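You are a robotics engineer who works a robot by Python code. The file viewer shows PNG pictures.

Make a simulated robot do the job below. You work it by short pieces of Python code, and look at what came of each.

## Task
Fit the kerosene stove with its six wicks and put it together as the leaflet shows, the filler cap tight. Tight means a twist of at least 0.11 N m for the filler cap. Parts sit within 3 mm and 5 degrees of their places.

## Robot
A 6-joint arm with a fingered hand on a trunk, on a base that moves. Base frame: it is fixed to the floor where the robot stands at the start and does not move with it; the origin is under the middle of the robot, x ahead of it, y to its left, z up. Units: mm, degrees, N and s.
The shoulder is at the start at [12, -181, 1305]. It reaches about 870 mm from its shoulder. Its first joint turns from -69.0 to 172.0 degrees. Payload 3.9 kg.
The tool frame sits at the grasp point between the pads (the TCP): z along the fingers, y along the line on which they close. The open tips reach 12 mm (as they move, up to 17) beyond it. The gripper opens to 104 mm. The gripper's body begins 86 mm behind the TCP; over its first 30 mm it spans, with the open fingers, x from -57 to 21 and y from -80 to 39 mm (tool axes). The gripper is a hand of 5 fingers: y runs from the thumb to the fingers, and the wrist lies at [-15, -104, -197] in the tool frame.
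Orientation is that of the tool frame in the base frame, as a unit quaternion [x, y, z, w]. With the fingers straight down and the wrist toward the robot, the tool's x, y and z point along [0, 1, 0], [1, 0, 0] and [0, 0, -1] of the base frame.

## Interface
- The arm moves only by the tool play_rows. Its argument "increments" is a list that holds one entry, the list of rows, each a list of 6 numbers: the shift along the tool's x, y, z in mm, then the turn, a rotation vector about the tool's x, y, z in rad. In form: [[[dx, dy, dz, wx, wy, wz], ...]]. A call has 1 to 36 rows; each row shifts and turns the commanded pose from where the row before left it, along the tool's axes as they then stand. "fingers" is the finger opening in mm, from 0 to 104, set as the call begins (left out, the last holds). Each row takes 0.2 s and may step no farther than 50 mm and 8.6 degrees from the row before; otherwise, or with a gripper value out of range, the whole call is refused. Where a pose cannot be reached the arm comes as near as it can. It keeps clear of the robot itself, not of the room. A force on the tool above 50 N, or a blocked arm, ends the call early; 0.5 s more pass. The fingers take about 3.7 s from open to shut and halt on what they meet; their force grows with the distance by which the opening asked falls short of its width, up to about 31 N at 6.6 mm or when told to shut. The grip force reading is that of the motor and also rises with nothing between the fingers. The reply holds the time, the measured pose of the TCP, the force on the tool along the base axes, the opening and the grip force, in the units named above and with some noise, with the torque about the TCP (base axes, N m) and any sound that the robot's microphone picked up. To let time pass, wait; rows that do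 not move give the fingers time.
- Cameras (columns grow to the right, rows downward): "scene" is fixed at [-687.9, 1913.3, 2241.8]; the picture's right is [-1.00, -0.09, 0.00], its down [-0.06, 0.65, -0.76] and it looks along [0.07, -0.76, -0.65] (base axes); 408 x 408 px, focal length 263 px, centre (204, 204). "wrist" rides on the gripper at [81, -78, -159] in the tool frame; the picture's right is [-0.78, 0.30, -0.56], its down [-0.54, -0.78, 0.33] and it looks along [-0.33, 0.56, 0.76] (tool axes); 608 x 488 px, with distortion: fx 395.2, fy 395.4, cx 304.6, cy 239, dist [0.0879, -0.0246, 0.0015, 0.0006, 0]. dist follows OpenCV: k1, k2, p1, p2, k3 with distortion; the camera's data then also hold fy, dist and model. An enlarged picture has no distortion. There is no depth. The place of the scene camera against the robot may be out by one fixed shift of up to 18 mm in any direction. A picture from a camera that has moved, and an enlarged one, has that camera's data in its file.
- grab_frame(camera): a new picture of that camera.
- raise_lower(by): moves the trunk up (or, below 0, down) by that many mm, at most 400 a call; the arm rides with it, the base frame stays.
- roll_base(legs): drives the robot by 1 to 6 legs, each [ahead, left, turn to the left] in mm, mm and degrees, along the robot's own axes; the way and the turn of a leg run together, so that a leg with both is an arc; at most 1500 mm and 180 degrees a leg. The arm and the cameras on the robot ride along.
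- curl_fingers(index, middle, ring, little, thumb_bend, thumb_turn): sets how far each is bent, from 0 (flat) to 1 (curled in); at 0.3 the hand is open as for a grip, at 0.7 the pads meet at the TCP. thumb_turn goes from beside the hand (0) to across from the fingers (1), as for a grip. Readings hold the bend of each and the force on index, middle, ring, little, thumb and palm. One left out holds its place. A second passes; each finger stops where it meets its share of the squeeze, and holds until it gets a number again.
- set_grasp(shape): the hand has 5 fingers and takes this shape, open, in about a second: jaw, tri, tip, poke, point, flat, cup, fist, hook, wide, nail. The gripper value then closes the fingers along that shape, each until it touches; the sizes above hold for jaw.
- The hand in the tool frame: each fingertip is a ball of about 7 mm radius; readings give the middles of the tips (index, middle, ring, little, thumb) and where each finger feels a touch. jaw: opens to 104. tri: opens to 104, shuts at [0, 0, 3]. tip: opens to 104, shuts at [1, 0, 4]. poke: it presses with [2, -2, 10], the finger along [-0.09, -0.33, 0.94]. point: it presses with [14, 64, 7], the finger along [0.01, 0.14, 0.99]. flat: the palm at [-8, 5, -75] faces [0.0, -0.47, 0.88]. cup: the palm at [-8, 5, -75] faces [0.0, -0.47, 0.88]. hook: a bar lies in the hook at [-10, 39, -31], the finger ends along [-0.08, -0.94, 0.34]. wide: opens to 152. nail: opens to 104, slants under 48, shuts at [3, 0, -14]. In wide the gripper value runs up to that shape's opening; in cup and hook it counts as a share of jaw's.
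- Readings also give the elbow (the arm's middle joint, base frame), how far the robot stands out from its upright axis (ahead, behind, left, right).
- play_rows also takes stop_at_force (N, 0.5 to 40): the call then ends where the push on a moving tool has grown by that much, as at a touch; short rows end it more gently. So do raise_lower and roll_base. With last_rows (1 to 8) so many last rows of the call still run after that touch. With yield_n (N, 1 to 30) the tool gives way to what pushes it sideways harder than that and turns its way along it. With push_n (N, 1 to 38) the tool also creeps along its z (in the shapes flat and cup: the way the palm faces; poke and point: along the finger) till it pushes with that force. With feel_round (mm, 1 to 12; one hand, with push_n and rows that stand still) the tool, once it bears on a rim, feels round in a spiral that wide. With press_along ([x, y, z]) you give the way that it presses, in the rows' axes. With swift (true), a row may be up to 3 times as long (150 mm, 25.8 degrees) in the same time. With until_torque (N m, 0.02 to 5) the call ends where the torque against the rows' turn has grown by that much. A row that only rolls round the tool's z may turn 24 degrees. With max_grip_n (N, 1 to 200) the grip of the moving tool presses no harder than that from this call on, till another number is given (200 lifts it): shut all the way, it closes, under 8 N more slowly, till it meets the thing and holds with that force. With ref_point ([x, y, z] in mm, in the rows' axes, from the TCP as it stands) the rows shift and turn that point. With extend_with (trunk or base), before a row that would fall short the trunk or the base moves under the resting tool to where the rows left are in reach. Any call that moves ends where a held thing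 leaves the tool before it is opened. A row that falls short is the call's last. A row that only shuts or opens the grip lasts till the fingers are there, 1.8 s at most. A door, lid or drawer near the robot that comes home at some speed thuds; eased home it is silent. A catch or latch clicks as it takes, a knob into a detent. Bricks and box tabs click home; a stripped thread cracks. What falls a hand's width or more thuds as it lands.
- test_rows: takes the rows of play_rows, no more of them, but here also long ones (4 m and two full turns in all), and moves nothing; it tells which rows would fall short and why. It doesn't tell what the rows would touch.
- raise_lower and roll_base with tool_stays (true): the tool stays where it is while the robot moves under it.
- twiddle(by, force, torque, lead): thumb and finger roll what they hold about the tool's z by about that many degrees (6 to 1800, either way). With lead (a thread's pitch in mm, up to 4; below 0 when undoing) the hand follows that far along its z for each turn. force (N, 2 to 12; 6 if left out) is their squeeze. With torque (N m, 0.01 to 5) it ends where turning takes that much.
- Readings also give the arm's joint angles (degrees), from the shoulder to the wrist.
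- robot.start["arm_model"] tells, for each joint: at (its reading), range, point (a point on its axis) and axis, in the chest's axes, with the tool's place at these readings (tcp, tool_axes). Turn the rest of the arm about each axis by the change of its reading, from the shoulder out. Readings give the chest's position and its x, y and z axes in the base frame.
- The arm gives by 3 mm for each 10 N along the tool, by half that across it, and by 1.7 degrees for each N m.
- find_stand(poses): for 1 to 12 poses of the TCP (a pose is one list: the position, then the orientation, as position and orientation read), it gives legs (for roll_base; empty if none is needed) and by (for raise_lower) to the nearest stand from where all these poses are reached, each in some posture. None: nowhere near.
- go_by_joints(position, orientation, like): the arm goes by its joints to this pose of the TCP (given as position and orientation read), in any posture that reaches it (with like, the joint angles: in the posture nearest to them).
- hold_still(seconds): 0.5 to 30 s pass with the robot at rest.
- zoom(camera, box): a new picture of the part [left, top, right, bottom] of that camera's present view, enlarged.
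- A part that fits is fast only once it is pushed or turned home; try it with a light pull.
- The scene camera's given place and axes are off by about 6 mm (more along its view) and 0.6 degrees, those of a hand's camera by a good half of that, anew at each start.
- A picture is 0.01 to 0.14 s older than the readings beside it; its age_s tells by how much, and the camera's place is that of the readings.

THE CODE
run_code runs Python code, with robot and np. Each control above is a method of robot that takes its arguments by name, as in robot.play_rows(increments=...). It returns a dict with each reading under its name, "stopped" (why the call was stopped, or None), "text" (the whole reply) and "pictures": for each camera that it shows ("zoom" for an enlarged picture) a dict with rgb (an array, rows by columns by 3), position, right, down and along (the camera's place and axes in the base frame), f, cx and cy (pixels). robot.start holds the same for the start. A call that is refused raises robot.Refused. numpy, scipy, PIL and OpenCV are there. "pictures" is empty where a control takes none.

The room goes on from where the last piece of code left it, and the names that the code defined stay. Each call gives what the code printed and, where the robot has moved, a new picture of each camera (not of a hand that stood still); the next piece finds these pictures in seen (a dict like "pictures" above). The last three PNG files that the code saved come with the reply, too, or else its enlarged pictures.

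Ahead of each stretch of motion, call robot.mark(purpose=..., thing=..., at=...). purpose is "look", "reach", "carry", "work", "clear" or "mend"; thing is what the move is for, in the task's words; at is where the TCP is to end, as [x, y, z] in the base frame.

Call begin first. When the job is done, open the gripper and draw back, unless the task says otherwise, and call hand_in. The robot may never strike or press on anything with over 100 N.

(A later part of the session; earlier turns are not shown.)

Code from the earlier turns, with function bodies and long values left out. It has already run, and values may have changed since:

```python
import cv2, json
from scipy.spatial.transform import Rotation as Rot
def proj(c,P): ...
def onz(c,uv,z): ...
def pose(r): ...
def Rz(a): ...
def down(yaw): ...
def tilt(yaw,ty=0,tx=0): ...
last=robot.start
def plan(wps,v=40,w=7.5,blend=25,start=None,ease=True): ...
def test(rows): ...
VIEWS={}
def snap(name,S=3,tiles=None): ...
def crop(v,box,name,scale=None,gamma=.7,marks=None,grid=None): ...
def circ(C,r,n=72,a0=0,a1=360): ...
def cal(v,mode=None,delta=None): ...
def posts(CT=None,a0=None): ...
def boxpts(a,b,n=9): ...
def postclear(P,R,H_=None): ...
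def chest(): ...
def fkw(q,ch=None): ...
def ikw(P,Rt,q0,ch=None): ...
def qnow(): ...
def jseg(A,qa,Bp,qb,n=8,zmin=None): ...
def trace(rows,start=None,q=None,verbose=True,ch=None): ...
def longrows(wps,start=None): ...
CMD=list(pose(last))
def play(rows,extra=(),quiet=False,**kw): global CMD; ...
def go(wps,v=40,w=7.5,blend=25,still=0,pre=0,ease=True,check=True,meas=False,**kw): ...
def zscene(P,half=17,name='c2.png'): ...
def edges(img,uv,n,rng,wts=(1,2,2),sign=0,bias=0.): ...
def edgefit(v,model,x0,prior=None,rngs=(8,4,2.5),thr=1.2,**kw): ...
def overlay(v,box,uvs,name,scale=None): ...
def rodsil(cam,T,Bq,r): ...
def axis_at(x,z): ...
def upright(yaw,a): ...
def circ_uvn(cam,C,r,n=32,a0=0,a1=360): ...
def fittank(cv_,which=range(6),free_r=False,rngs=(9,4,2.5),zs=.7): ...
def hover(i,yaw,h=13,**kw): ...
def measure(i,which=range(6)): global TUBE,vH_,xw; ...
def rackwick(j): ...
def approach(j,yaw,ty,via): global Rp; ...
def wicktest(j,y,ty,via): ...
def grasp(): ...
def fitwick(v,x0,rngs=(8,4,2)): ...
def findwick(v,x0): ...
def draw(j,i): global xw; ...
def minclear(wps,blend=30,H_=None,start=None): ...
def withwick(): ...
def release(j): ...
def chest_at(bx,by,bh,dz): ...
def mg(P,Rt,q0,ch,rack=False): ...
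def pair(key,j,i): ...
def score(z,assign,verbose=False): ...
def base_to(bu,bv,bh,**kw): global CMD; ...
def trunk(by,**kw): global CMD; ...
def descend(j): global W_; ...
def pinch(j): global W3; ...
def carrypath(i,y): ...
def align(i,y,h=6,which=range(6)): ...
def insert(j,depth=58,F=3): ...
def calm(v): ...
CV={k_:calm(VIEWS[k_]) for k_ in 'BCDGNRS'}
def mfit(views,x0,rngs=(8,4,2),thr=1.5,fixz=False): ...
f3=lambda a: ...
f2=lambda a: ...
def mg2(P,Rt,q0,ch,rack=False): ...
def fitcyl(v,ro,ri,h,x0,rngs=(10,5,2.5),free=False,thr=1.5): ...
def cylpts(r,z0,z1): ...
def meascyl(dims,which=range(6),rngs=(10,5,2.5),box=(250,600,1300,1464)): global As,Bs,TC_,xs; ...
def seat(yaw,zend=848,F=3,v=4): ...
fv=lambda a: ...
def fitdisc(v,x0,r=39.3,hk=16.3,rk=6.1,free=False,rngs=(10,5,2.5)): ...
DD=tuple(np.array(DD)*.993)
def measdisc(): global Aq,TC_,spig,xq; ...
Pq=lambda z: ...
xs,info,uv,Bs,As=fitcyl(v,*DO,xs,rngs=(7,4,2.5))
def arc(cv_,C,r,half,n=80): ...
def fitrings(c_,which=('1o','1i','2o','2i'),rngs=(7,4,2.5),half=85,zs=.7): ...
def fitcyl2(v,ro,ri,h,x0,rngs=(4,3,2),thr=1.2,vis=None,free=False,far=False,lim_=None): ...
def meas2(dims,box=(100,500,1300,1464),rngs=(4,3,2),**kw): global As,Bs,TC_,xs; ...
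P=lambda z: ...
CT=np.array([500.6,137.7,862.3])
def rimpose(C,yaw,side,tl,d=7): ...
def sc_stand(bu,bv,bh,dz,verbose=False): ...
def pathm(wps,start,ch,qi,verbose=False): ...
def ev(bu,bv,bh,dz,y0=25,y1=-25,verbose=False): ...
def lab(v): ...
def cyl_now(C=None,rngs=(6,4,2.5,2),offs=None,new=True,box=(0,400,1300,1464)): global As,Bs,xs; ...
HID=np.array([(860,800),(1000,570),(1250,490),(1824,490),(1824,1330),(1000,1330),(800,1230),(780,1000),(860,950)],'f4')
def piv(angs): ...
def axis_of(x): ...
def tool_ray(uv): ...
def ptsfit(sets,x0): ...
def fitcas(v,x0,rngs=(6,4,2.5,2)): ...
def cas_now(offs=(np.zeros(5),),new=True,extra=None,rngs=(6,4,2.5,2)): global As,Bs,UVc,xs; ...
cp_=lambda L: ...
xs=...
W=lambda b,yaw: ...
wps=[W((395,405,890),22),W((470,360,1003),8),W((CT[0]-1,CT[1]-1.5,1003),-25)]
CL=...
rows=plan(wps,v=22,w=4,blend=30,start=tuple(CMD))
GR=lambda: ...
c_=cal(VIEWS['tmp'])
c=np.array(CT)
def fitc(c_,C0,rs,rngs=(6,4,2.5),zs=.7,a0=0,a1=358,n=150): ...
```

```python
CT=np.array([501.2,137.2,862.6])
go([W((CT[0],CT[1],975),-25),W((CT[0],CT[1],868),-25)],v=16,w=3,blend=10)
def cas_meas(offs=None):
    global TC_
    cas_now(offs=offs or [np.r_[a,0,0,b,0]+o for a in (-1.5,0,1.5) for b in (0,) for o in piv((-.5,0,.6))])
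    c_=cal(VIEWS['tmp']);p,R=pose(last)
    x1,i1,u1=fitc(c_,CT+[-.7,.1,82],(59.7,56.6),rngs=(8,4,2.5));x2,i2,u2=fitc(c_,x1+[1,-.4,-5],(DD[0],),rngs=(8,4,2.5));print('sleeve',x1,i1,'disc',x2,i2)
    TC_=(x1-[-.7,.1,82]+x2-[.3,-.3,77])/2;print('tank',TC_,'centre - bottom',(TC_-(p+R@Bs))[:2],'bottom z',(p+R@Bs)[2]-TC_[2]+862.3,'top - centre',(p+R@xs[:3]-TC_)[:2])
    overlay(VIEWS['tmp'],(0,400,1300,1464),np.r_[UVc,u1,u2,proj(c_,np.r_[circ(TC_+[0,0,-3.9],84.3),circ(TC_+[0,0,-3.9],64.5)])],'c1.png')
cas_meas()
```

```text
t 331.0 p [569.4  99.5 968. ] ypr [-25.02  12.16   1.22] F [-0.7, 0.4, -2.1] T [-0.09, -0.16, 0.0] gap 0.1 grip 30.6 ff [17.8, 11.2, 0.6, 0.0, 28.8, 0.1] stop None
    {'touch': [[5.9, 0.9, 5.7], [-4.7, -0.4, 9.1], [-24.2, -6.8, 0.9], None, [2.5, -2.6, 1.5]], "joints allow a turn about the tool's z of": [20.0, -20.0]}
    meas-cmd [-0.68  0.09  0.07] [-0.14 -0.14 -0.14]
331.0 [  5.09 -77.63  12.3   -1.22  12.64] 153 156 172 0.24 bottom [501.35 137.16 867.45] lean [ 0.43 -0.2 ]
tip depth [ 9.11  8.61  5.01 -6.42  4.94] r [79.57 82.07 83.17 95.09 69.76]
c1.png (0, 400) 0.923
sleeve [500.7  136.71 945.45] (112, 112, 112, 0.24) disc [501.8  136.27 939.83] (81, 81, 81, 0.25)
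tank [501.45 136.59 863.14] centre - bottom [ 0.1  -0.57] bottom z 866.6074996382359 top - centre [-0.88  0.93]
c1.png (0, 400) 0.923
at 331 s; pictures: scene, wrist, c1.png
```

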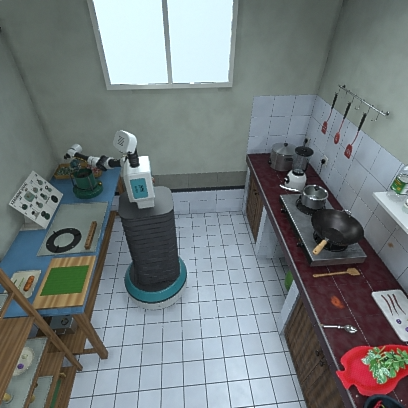

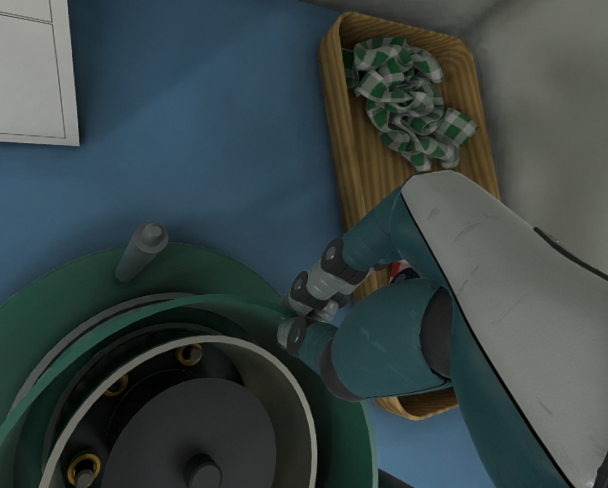

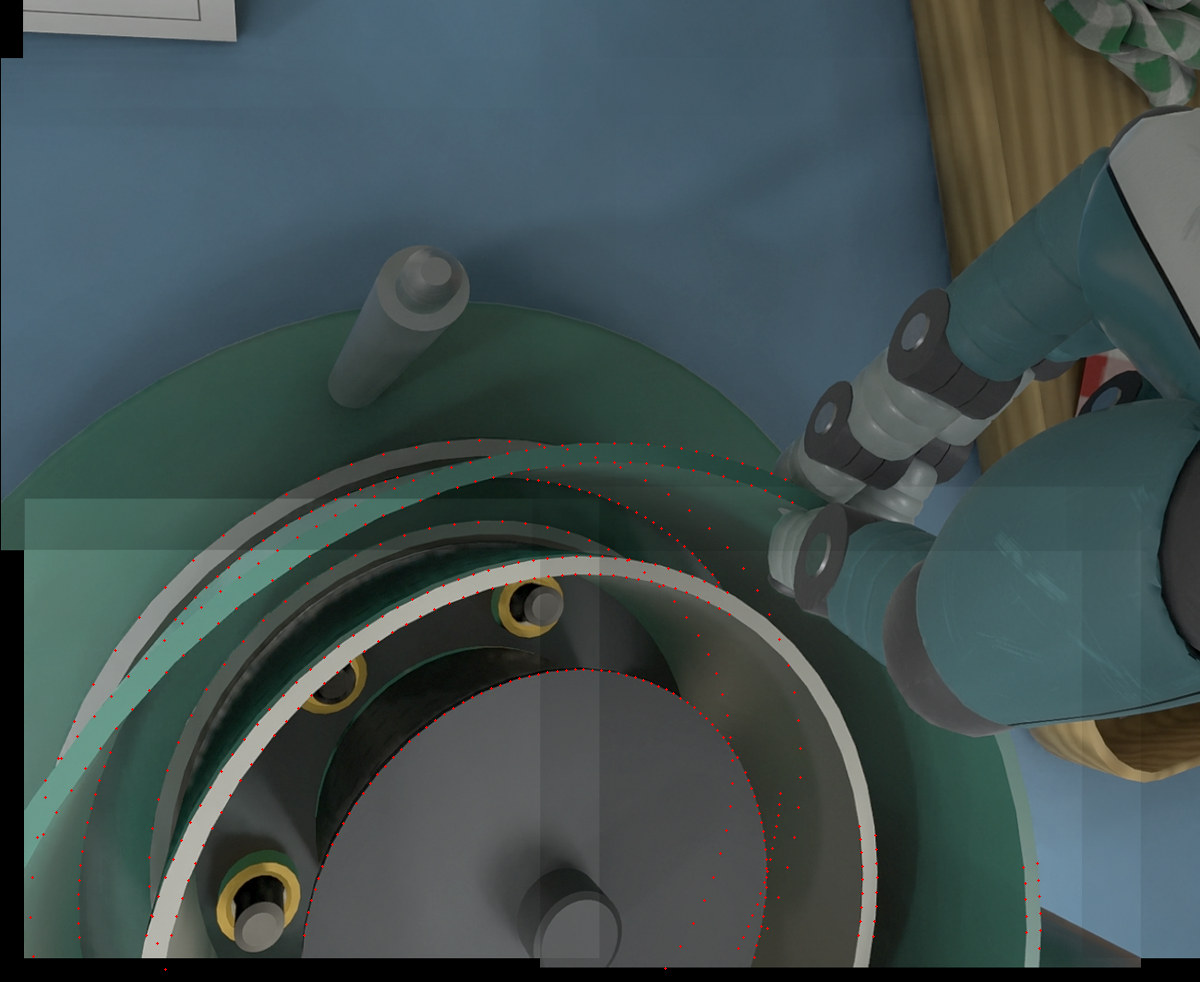

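```python
go([W((TC_[0]+.3,TC_[1],861),-25),W((TC_[0]+.3,TC_[1],847.5),-25)],v=3,w=1,blend=2,stop_at_force=3.2)
cas_meas()
```

```text
t 333.4 p [571.4  97.4 949.9] ypr [-24.84  12.67   1.29] F [-0.6, 0.2, -0.5] T [-0.14, -0.13, 0.01] gap 0.1 grip 30.6 ff [17.8, 11.2, 0.7, 0.1, 29.2, 0.1] stop stopped in row 9: the force on the tool changed by as much as was asked; the commanded pose now lies on the row's line, as far along as the tool got
    {'touch': [[6.0, 0.2, 4.7], [-5.4, 0.7, 8.1], [-24.1, -7.6, 1.3], None, [2.3, -2.6, 1.1]], "joints allow a turn about the tool's z of": [20.0, -10.0], 'stopped in row 9': "the force on the tool changed by as much as was asked; the commanded pose now lies on the row's line, as far along as the tool got"}
333.4 [  4.73 -77.87  10.98  -1.56  11.69] 148 151 167 0.23 bottom [500.55 135.15 851.39] lean [-1.    0.17]
tip depth [ 9.12  8.68  5.27 -6.17  5.14] r [79.68 82.1  83.04 94.79 69.78]
c1.png (0, 400) 0.923
sleeve [499.31 136.01 944.77] (97, 97, 97, 0.16) disc [500.43 135.5  938.95] (69, 69, 69, 0.23)
tank [500.07 135.85 862.36] centre - bottom [-0.47  0.71] bottom z 851.3364368623199 top - centre [ 2.32 -1.02]
c1.png (0, 400) 0.923
at 333 s; pictures: scene, wrist, c1.png
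```

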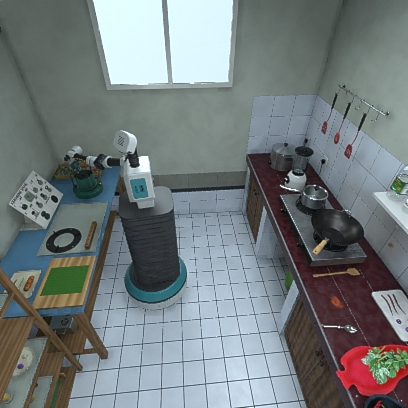

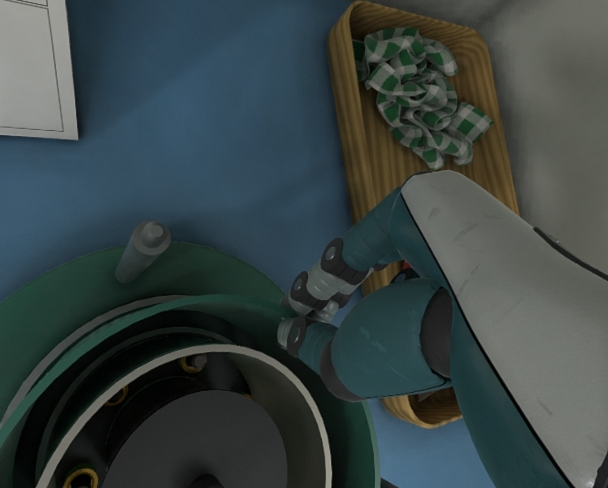

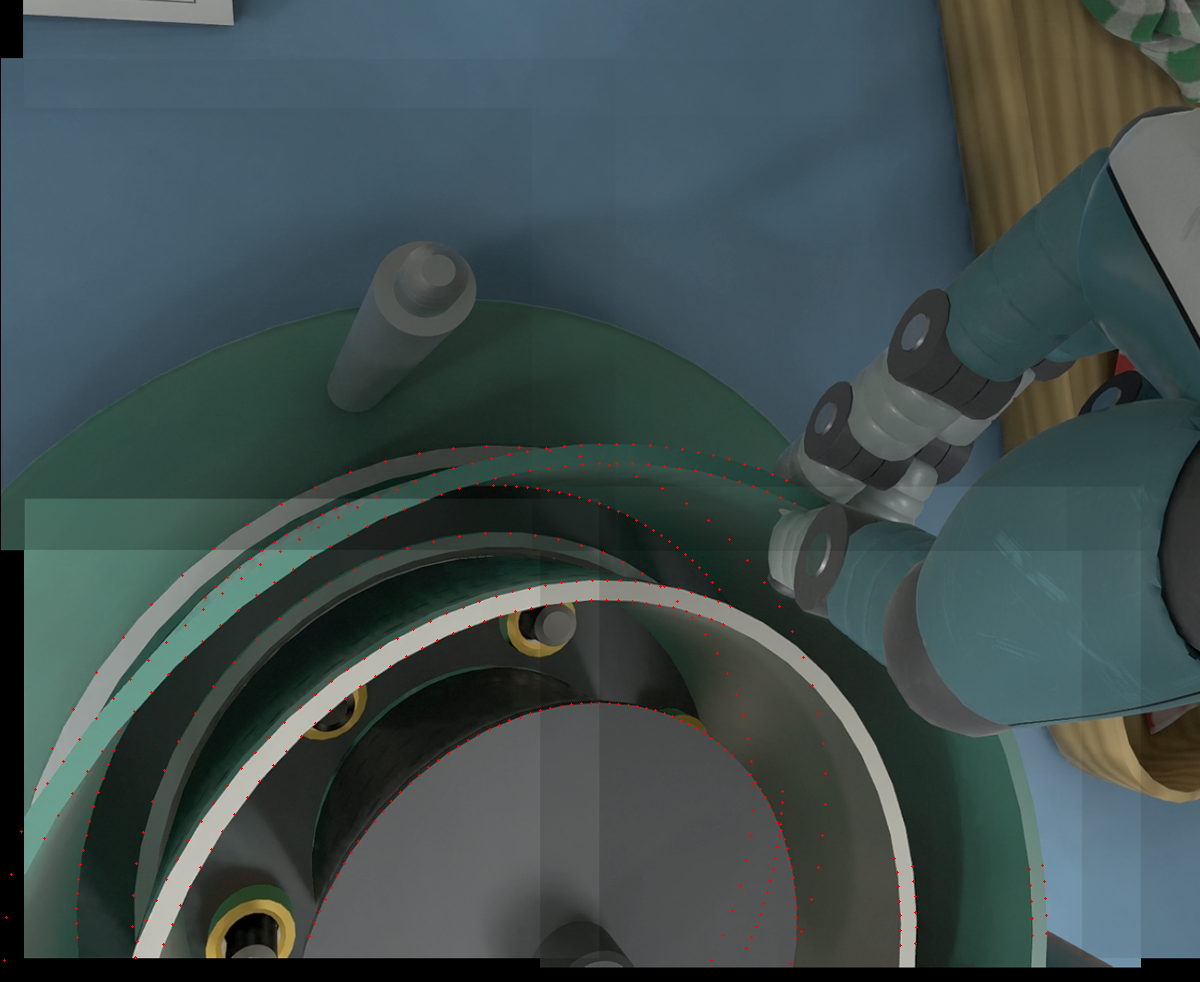

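```python
robot.mark(purpose='clear',thing='green casing',at=[560,105,1015])
play([[0.]*6]*2,fingers=13)
print(last['fingertips'])
p,R=pose(last);a=R.T@np.array([0,0,-1.]);xs=np.r_[R.T@(np.array([500.55,135.15,955])-p),np.degrees(np.arctan(a[:2]/a[2]))]
CT=np.array([500.3,136.2,862.4])
cas_meas(offs=[np.r_[a,b,0,0,0] for a in (-1.2,0,1.2) for b in (-1.2,0,1.2)])
```

```text
t 334.6 p [569.9  99.  949.5] ypr [-24.85  12.83   1.25] F [0.2, 0.0, -0.3] T [0.0, -0.01, 0.03] gap 12.2 grip 0.1 ff [0.0, 0.1, 0.1, 0.1, 0.2, 0.0] stop None
    {'mean force': [0.15, -0.02, 0.19], "joints allow a turn about the tool's z of": [20.0, -10.0]}
    meas-cmd [-1.5  1.6 -0.4] [0.03 0.16 0.01]
[[6.8, 14.8, 3.7], [-9.5, 13.3, 4.3], [-26.4, 14.1, 1.1], [-42.6, 16.3, -12.6], [-0.1, -13.7, 3.2]]
334.6 [  4.15 -78.1   12.2   -1.23  12.88] 156 159 172 0.25 bottom [500.31 136.14 850.04] lean [ 0.05 -0.  ]
tip depth [12.37 12.96 10.37 -2.15  5.67] r [ 92.5   91.84  97.21 108.2   64.92]
c1.png (0, 400) 0.923
sleeve [498.98 137.32 944.69] (96, 96, 96, 0.23) disc [500.36 136.95 939.07] (69, 69, 69, 0.23)
tank [499.87 137.23 862.38] centre - bottom [-0.44  1.1 ] bottom z 849.9578284672929 top - centre [ 0.34 -1.1 ]
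c1.png (0, 400) 0.923
at 335 s; pictures: scene, wrist, c1.png
```

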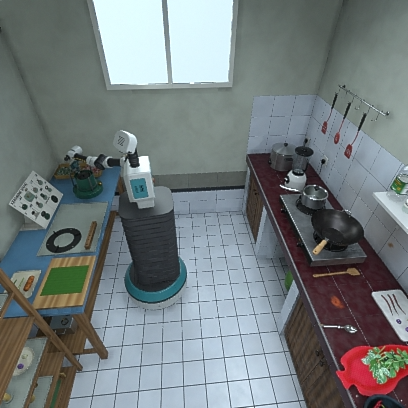

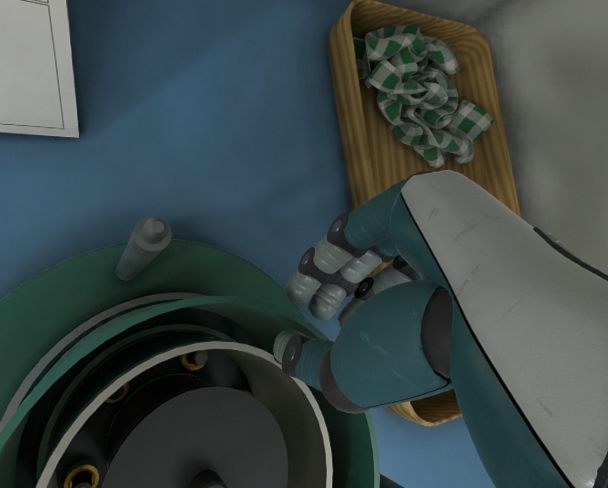

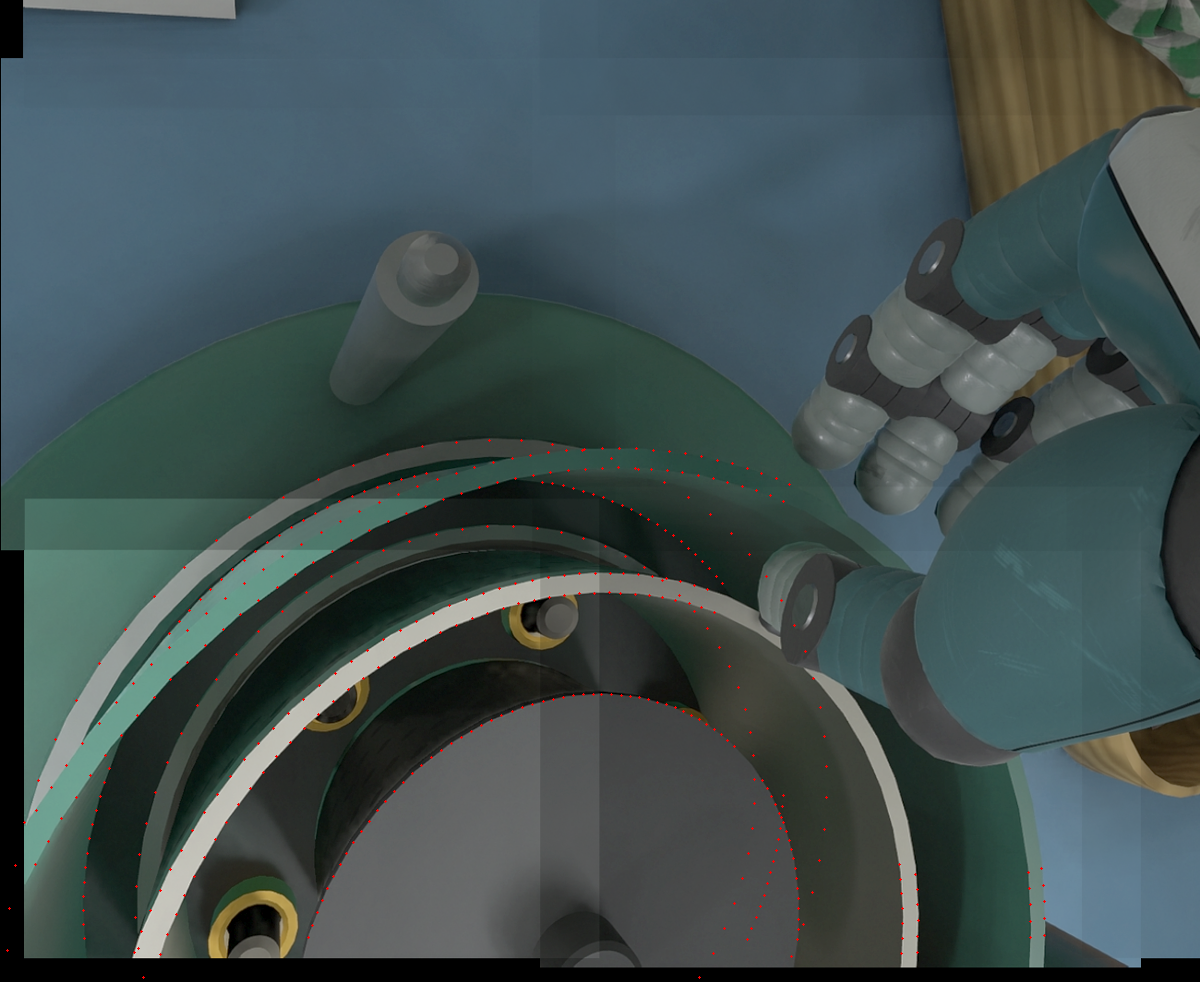

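```python
VIEWS['AC']=VIEWS['tmp'];CV['AC']=cal(VIEWS['AC']);TCAC=TC_.copy()
PR=np.array([430.5,724,791.])
def finpose(C,ang,r=77.,ty=8,tx=-3,h=9.):
    "C centre of plate top; ang direction of the gripped fin; pad middle h over the plate"
    Rr=tilt(ang+90,ty,tx);u=np.array([np.cos(np.radians(ang)),np.sin(np.radians(ang)),0]);return np.array(C)+r*u+[0,0,h]-Rr@np.array([0,0,3.5]),Rr
for C,ang,ty in ((PR,-29,8),(PR,-149,8),(np.r_[CT[:2],974],-160,12),(np.r_[CT[:2],1010],-160,12),(np.r_[CT[:2],1010],-160,16),(np.r_[CT[:2],974],-40,12)):
    P_,R_=finpose(C,ang,ty=ty);q,e,sv=ikw(P_,R_,np.array([30,20,80,10,-80,10.]));print(ang,P_,q.round(),round(e,1),round(sv,2),test(longrows([(np.array([500,350,1030.]),down(0)),(P_,R_)]))[:330].replace('\n',' | '))
crop(VIEWS['AC'],(380,620,560,800),'c1.png',5,gamma=.7)
crop(VIEWS['Z'],(0,0,900,450),'c2.png',1.4,gamma=.55)
crop(VIEWS['V'],(0,300,1400,1464),'c3.png',.85,gamma=.55)
```

```text
-29 [498.18 686.27 803.46] [ 52.  -7.  35.  29. -60. -45.] 0.0 0.59 every row is in reach | fingertips at the last pose, as now bent (base frame): [[501.0, 701.0, 800.0], [514.0, 692.0, 798.0], [529.0, 685.0, 798.0], [546.0, 677.0, 810.0], [492.0, 674.0, 799.0]]
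-149 [363.99 684.25 803.46] [ 24. -23.  54. -74. -83. 105.] 144.6 1.35 would fall short: row 2 (row 2: the arm would meet the robot's body; short by 260.0 mm and 36.0 degrees; no clear posture reaches the last pose from here; it does with the base 0.0 mm ahead and 200.0 to the left; with extend_with the robot looks for a place from which the rows are in reach) | fingertips at the last pose, as now be
-160 [427.2  109.79 986.42] [ -4.  67. 109.  25. -92. 108.] 0.0 0.31 every row is in reach | fingertips at the last pose, as now bent (base frame): [[438.0, 99.0, 985.0], [423.0, 94.0, 982.0], [407.0, 87.0, 981.0], [390.0, 80.0, 991.0], [423.0, 123.0, 983.0]]
-160 [ 427.2   109.79 1022.42] [ -8.  79. 112.  35. -91. 115.] 2.7 0.03 would fall short: row 2 (row 2: the arm can't take that pose from this posture; short by 12.0 mm and 3.0 degrees; another posture of the arm reaches the last pose; with extend_with the robot looks for a place from which the rows are in reach) | fingertips at the last pose, as now bent (base frame): [[438.0, 99.0, 1021.0], [423.0, 
-160 [ 426.98  109.71 1022.36] [-12.  83. 114.  38. -86. 123.] 25.7 0.25 would fall short: row 2 (row 2: the arm can't take that pose from this posture; short by 39.0 mm and 11.0 degrees; the last pose is in reach with the trunk moved by 50.0 mm; with extend_with the robot looks for a place from which the rows are in reach) | fingertips at the last pose, as now bent (base frame): [[438.0, 99.0, 1021.0]
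-40 [559.72  86.1  986.42] [  66.   46.   30.   58. -102.  -71.] 100.9 0.12 would fall short: row 2 (row 2: the arm is stretched; short by 64.0 mm and 12.0 degrees; no clear posture reaches the last pose from here; it does with the base 71.0 mm ahead and -71.0 to the left and the trunk moved by -150.0; with extend_with the robot looks for a place from which the rows are in reach) | fingertips at the last 
c1.png origin (380, 620) scale 5
c2.png origin (0, 0) scale 1.4
c3.png origin (0, 300) scale 0.85
at 335 s; pictures: scene, wrist, c1.png, c2.png, c3.png
```

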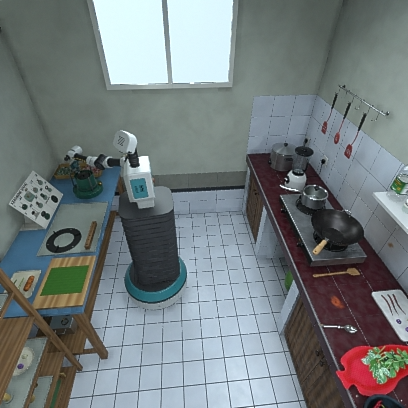

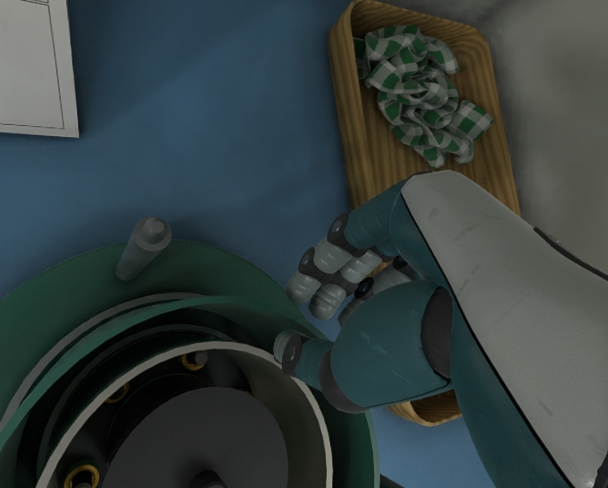

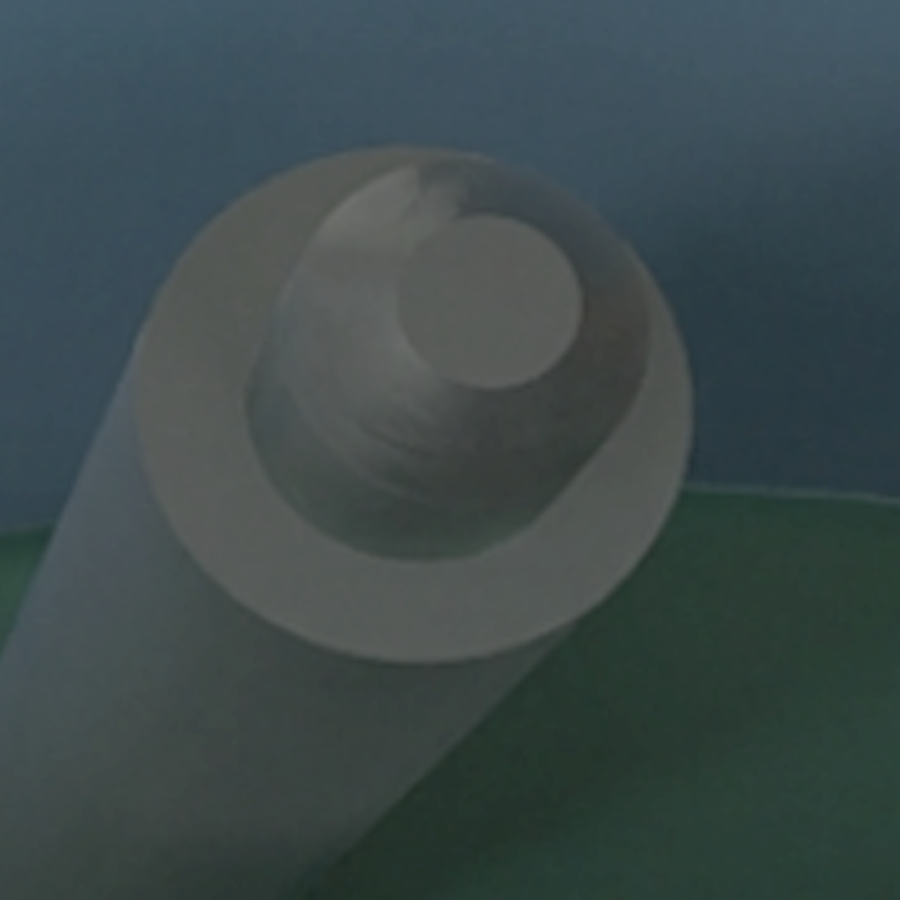

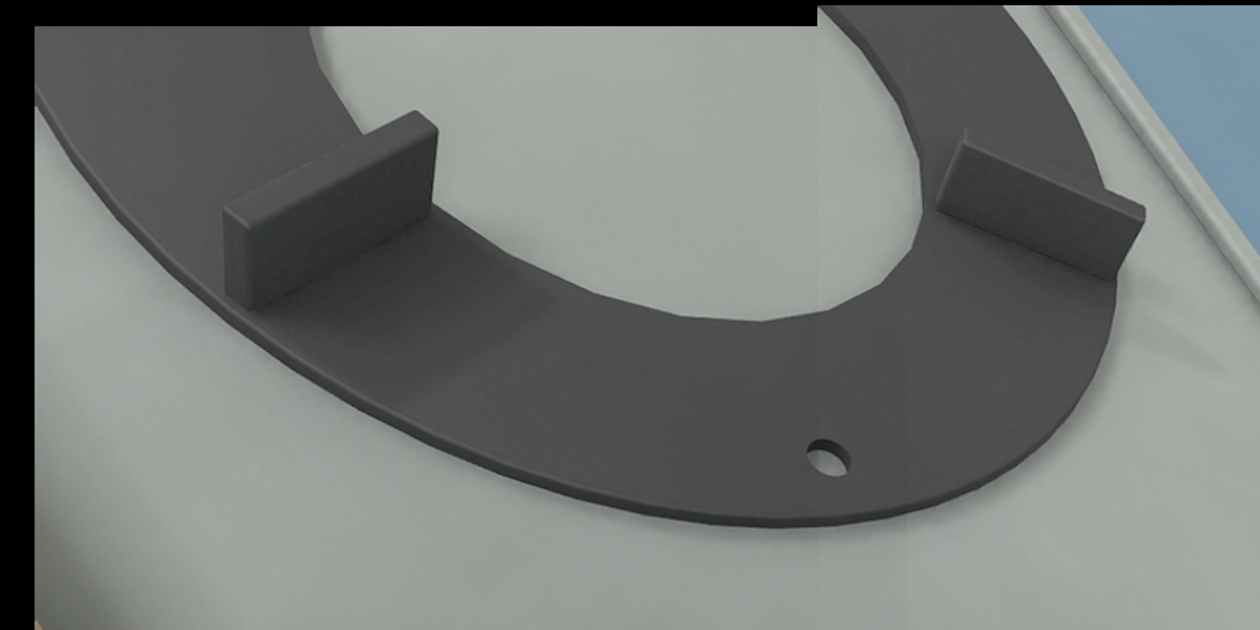

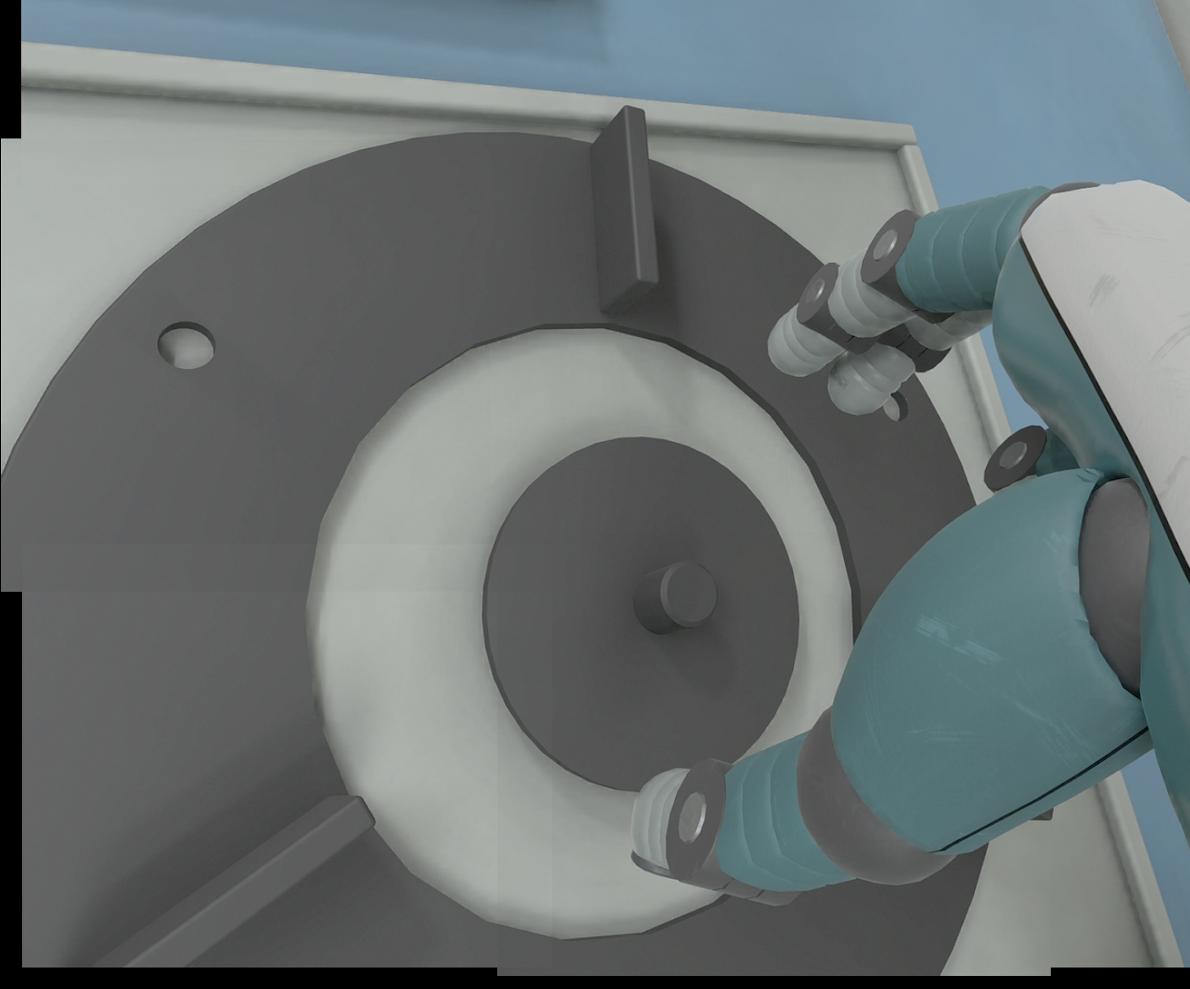

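```python
PD=np.array([120.,68.,104.5,5.3,3.])  # ro, ri, hole circle, hole r, thickness
def ring_pts(D):
    P=[];N=[];K=[]
    for k,(c,r,sg,n) in enumerate([((0,0),D[0],1,180),((0,0),D[1],-1,110)]+[((D[2]*np.cos(a),D[2]*np.sin(a)),D[3],-1,28) for a in np.radians([60,180,300])]):
        t=np.linspace(0,2*np.pi,n,endpoint=False);nn=np.c_[np.cos(t),np.sin(t),0*t];P.append(np.r_[c,0]+r*nn);N.append(sg*nn);K+= [k]*n
    return np.vstack(P),np.vstack(N),np.array(K)
def fin_pts():
    o=[]
    for a in (0,120,240):
        for s in (-3,3):
            o+=[Rz(a)@np.array([r,s,20]) for r in np.linspace(70,117,12)]+[Rz(a)@np.array([r,s,z]) for r in (70,117) for z in (0,7,14)]
    return np.array(o)
def fitpan(img,cam,C0,R0_,hid=None,rngs=(10,5,2.5),free=False,sig=(10,10,10,5,5,5)):
    "ring frame: origin centre of the plate's top, x along the gripped fin, z up"
    C0=np.array(C0,float);P,N,K=ring_pts(PD);cl=R0_.T@(cam['position']-C0);face=((P-cl)*N).sum(1)<0
    Pw=C0+P@R0_.T;u=proj(cam,Pw);ok=(u[:,1]<1425)&(u[:,1]>35)&(u[:,0]>40)&(u[:,0]<1780)&((Pw-cam['position'])@cam['along']>20)
    if hid is not None: ok&=np.array([cv2.pointPolygonTest(hid,(float(a_),float(b_)),False)<0 for a_,b_ in u])
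    Rx=lambda x:R0_@Rot.from_rotvec(np.radians(x[3:6])).as_matrix()
    def model(x):
        D=x[6:] if free else PD;P,N,_=ring_pts(D);P=P-np.outer(face,[0,0,D[4]]);P,N=P[ok],N[ok];Rr=Rx(x);C=C0+R0_@x[:3]
        uv=proj(cam,C+P@Rr.T);tn=proj(cam,C+(P+.1*np.cross([0,0,1],N))@Rr.T)-uv;tn/=np.linalg.norm(tn,axis=1)[:,None];nn=np.c_[tn[:,1],-tn[:,0]]
        nn*=np.sign((nn*(proj(cam,C+(P+.1*N)@Rr.T)-uv)).sum(1))[:,None];return uv,nn
    x0=np.r_[np.zeros(6),PD] if free else np.zeros(6);sg=np.r_[sig,2,2,2,1,.3] if free else np.array(sig)
    x,info=edgefit(img,model,x0,prior=lambda x:(x-x0)/sg,rngs=rngs,thr=1.,bias=.4)
    info['N']=int(ok.sum());info['D']=x[6:];return C0+R0_@x[:3],Rx(x),info,model(x)[0]
HV=np.array([(880,690),(1000,540),(1250,490),(1824,490),(1824,1350),(1000,1380),(730,1350),(730,1200),(950,1100),(1020,900)],'f4')
for k,hid in (('V',HV),('Z',None),('AA',None)):
    C,Rr,info,uv=fitpan(VIEWS[k],CV[k],PR,Rz(-29),hid,free=(k=='V'),sig=(10,10,.01 if k=='V' else 1,.2,.2,5),rngs=(14,8,4,2.5));print(k,C,Rot.from_matrix(Rr).as_euler('ZYX',degrees=True),info['inl'],info['n'],info['N'],info['D'])
    if k=='V':PD=info['D'].copy();overlay(VIEWS[k],(0,300,1400,1464),np.r_[uv,proj(CV[k],C+fin_pts()@Rr.T)],'c1.png')
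    if k=='Z':overlay(VIEWS[k],(0,0,900,450),np.r_[uv,proj(CV[k],C+fin_pts()@Rr.T)],'c2.png')
```

```text
V [431.65 725.18 791.  ] [-29.07   0.12  -0.03] 148 164 168 [120.49  67.9  105.66   4.91   3.35]
c1.png (0, 300) 0.857
Z [430.35 726.33 791.21] [-28.73   0.25  -0.  ] 159 172 179 []
c2.png (0, 0) 1.333
AA [431.61 727.5  793.5 ] [-28.89   0.3    0.14] 124 136 139 []
at 335 s; pictures: c1.png, c2.png
```

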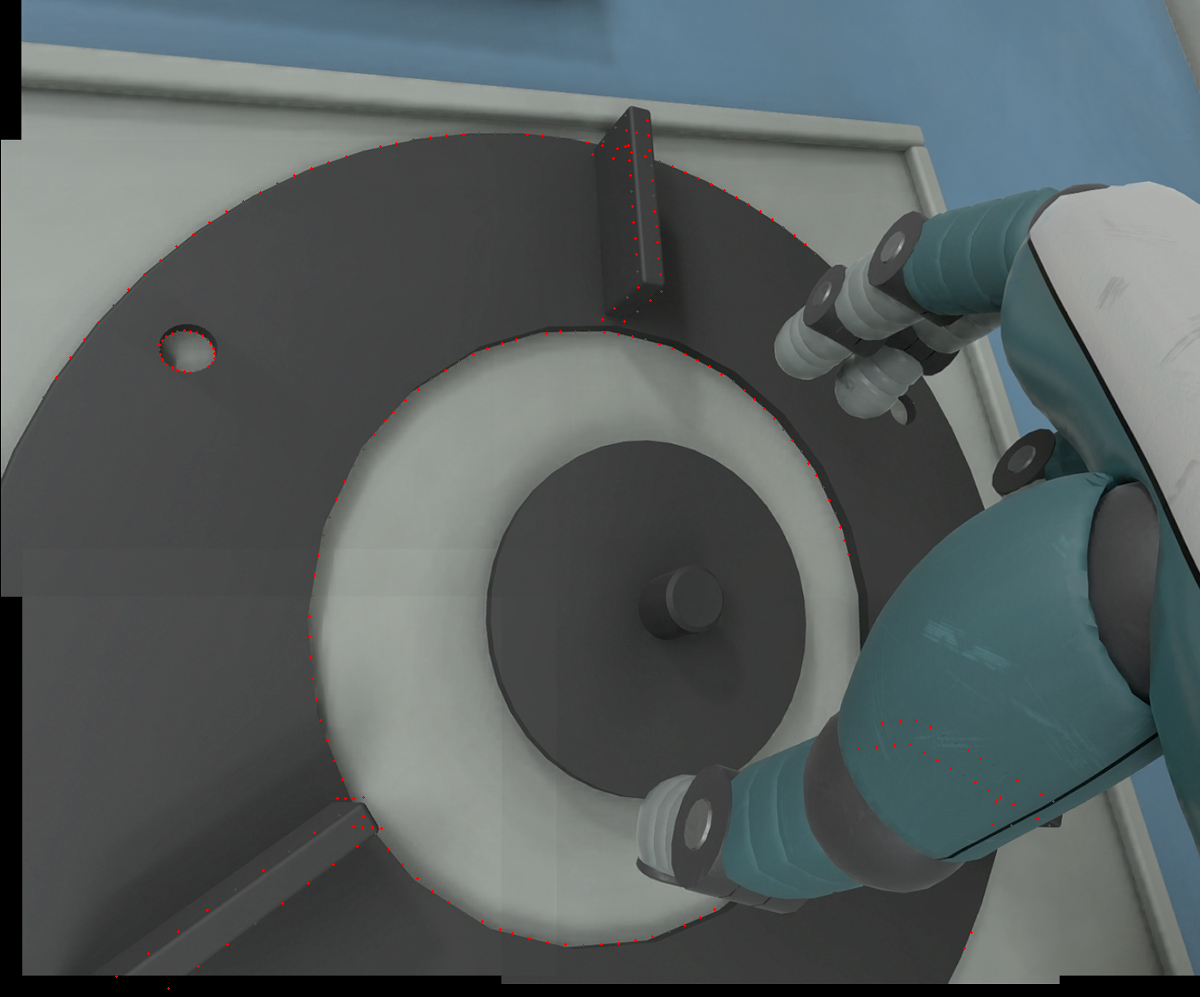

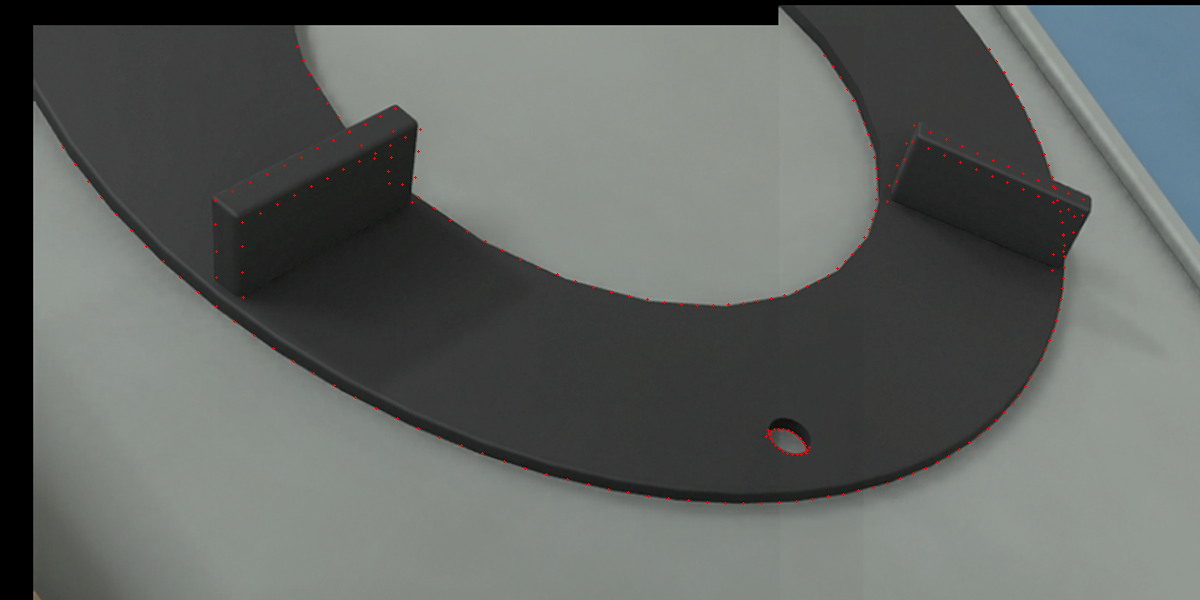

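```python
c_=CV['AC'];pt=np.array([380+490/5-.4,620+302/5-.4]);sh=np.array([380+412/5-.4,620+405/5-.4])
for zz in (983,984.5,986):
    d=onz(c_,pt,zz)-TCAC;print('tip',zz,np.hypot(*d[:2]),np.degrees(np.arctan2(d[1],d[0])))
for zz in (970,971,972):
    d=onz(c_,sh,zz)-TCAC;print('shoulder',zz,np.hypot(*d[:2]),np.degrees(np.arctan2(d[1],d[0])))
PR=np.array([430.8,725.5,791.3]);FA=-28.9
Pg,Rg=finpose(PR,FA,r=78)
p,R=pose(last)
w0=[(p+[0,0,20],R),(p+[-8,6,62],R)]
w1=[(np.array([525,330,1012.]),tilt(8,4,4)),(Pg+[0,-45,115],tilt(55,8,-3)),(Pg+[0,0,60],Rg),(Pg+[0,0,32],Rg)]
print(minclear(w0+w1),len(plan(w1,start=w0[-1])),test(plan(w0+w1,start=tuple(CMD)))[:200])
trace(plan(w0+w1,start=tuple(CMD),v=50,w=8.5));
```

```text
tip 983 104.61240012622235 19.782569831781164
tip 984.5 104.36220986409151 19.923096545525556
tip 986 104.11265040901904 20.064297800999594
shoulder 970 104.60374299670201 19.89244647258687
shoulder 971 104.45124948696109 19.977631306421753
shoulder 972 104.29898753558302 20.063065045477483
(np.float64(17.6), np.float64(0.35), np.float64(0.1)) 19 every row is in reach
fingertips at the last pose, as now bent (base frame): [[500.0, 704.0, 832.0], [513.0, 695.0, 830.0], [529.0, 688.0, 831.0], [545.0, 680.0, 843.0], [491.0, 677.0, 831.0]]
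[568. 101. 971.] [-25.  13.   1.] [ 62.  38.  33.  14. -75.  11.] 0.0 0.45 53
[ 560.  112. 1006.] [-25.  13.   1.] [ 59.  39.  46.  16. -84.  14.] 0.0 0.71 54
[ 553.  154. 1011.] [-18.  11.   2.] [ 50.  39.  62.  22. -90.  16.] 0.1 1.0 21
[ 545.  201. 1011.] [-11.   9.   3.] [ 44.  38.  73.  26. -92.  16.] 0.0 1.17 25
[ 538.  247. 1012.] [-4.  8.  4.] [ 41.  36.  82.  27. -93.  16.] 0.1 1.29 48
[ 530.  294. 1012.] [3. 6. 4.] [ 39.  32.  88.  27. -94.  13.] 0.1 1.38 78
[ 523.  340. 1009.] [10.  4.  4.] [ 38.  28.  92.  27. -95.  10.] 0.0 1.46 121
[519. 385. 996.] [16.  3.  5.] [ 38.  22.  92.  26. -94.   5.] 0.0 1.57 156
[516. 430. 983.] [23.  2.  6.] [ 38.  17.  91.  25. -93.  -0.] 0.0 1.68 190
[512. 475. 969.] [30.  1.  7.] [ 38.  12.  89.  24. -92.  -6.] 0.0 1.78 210
[508. 520. 956.] [36.  0.  7.] [ 39.   7.  86.  23. -90. -12.] 0.0 1.89 226
[504. 564. 943.] [43. -1.  8.] [ 40.   2.  82.  23. -88. -18.] 0.0 1.89 246
[501. 609. 929.] [49. -2.  8.] [ 42.  -2.  76.  23. -85. -24.] 0.0 1.76 271
[498. 650. 910.] [56. -3.  8.] [ 45.  -6.  68.  24. -81. -30.] 0.0 1.56 296
[498. 679. 876.] [59. -3.  8.] [ 47.  -7.  56.  24. -75. -36.] 0.1 1.25 313
[498. 689. 851.] [61. -3.  8.] [ 49.  -8.  48.  26. -70. -39.] 0.0 1.01 318
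[498. 689. 836.] [61. -3.  8.] [ 50.  -8.  45.  26. -67. -41.] 0.0 0.91 317
at 335 s; pictures: scene, wrist
```

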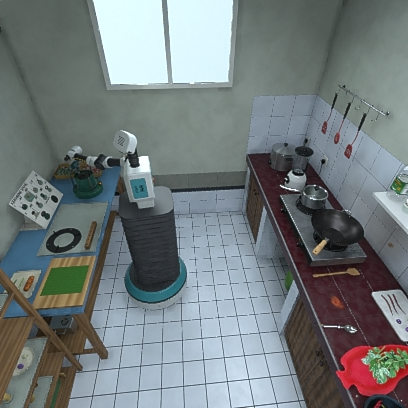

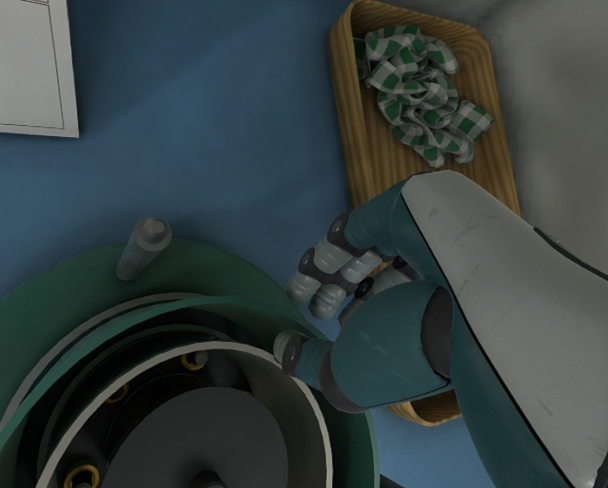

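```python
PD=PD*104.5/PD[2]
go([(p+[.5,-.3,20],R),(p+[-8,6,66],R)],v=20,blend=10)
VIEWS['AD']=snap('AD');CV['AD']=cal(VIEWS['AD'])
robot.mark(purpose='reach',thing='pan ring',at=[float(a) for a in Pg])
go(w1,fingers=28,blend=30)
print(last['fingertips'])
v=snap('AE');CV['AE']=cal(v)
HP=np.array([(840,830),(1000,570),(1250,490),(1824,490),(1824,1300),(1000,1300),(790,1200),(740,1050),(760,950)],'f4')
PC,PRr,info,uv=fitpan(v,CV['AE'],PR,Rz(FA),HP,sig=(10,10,3,.3,.3,5),rngs=(16,8,4,2.5));print(PC,Rot.from_matrix(PRr).as_euler('ZYX',degrees=True),info)
overlay(v,(0,0,1500,1464),np.r_[uv,proj(CV['AE'],PC+fin_pts()@PRr.T)],'c1.png')
```

```text
t 336.8 p [ 560.1  106.2 1016.7] ypr [-24.85  12.83   1.25] F [-0.1, -0.7, 0.5] T [-0.01, 0.01, 0.01] gap 12.4 grip 0.0 ff [0.0, 0.0, 0.1, 0.0, 0.0, 0.0] stop None
    {"joints allow a turn about the tool's z of": [40.0, -30.0]}
    meas-cmd [-1.8  1.2  1.2] [0. 0. 0.]
t 341.8 p [498.5 685.8 832.9] ypr [60.43 -2.76  7.96] F [0.6, 0.7, 0.6] T [0.04, 0.01, 0.03] gap 26.7 grip 0.1 ff [0.0, 0.0, 0.1, 0.1, 0.0, 0.0] stop None
    {"joints allow a turn about the tool's z of": [40.0, -10.0]}
    meas-cmd [-0.92 -1.61 -2.86] [-0.2   0.06 -0.26]
[[6.6, 21.2, 4.7], [-11.0, 20.4, 3.7], [-26.2, 22.3, 0.1], [-42.1, 23.5, -13.2], [-0.1, -22.0, 3.3]]
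[431.42 723.64 793.08] [-28.88   0.15   0.08] {'n': 169, 'inl': 144, 'med': 0.29, 'sd': array([0.03, 0.03, 0.05, 0.03, 0.03, 0.03]), 'N': 171, 'D': array([], dtype=float64)}
c1.png (0, 0) 0.683
at 342 s; pictures: scene, wrist, c1.png
```

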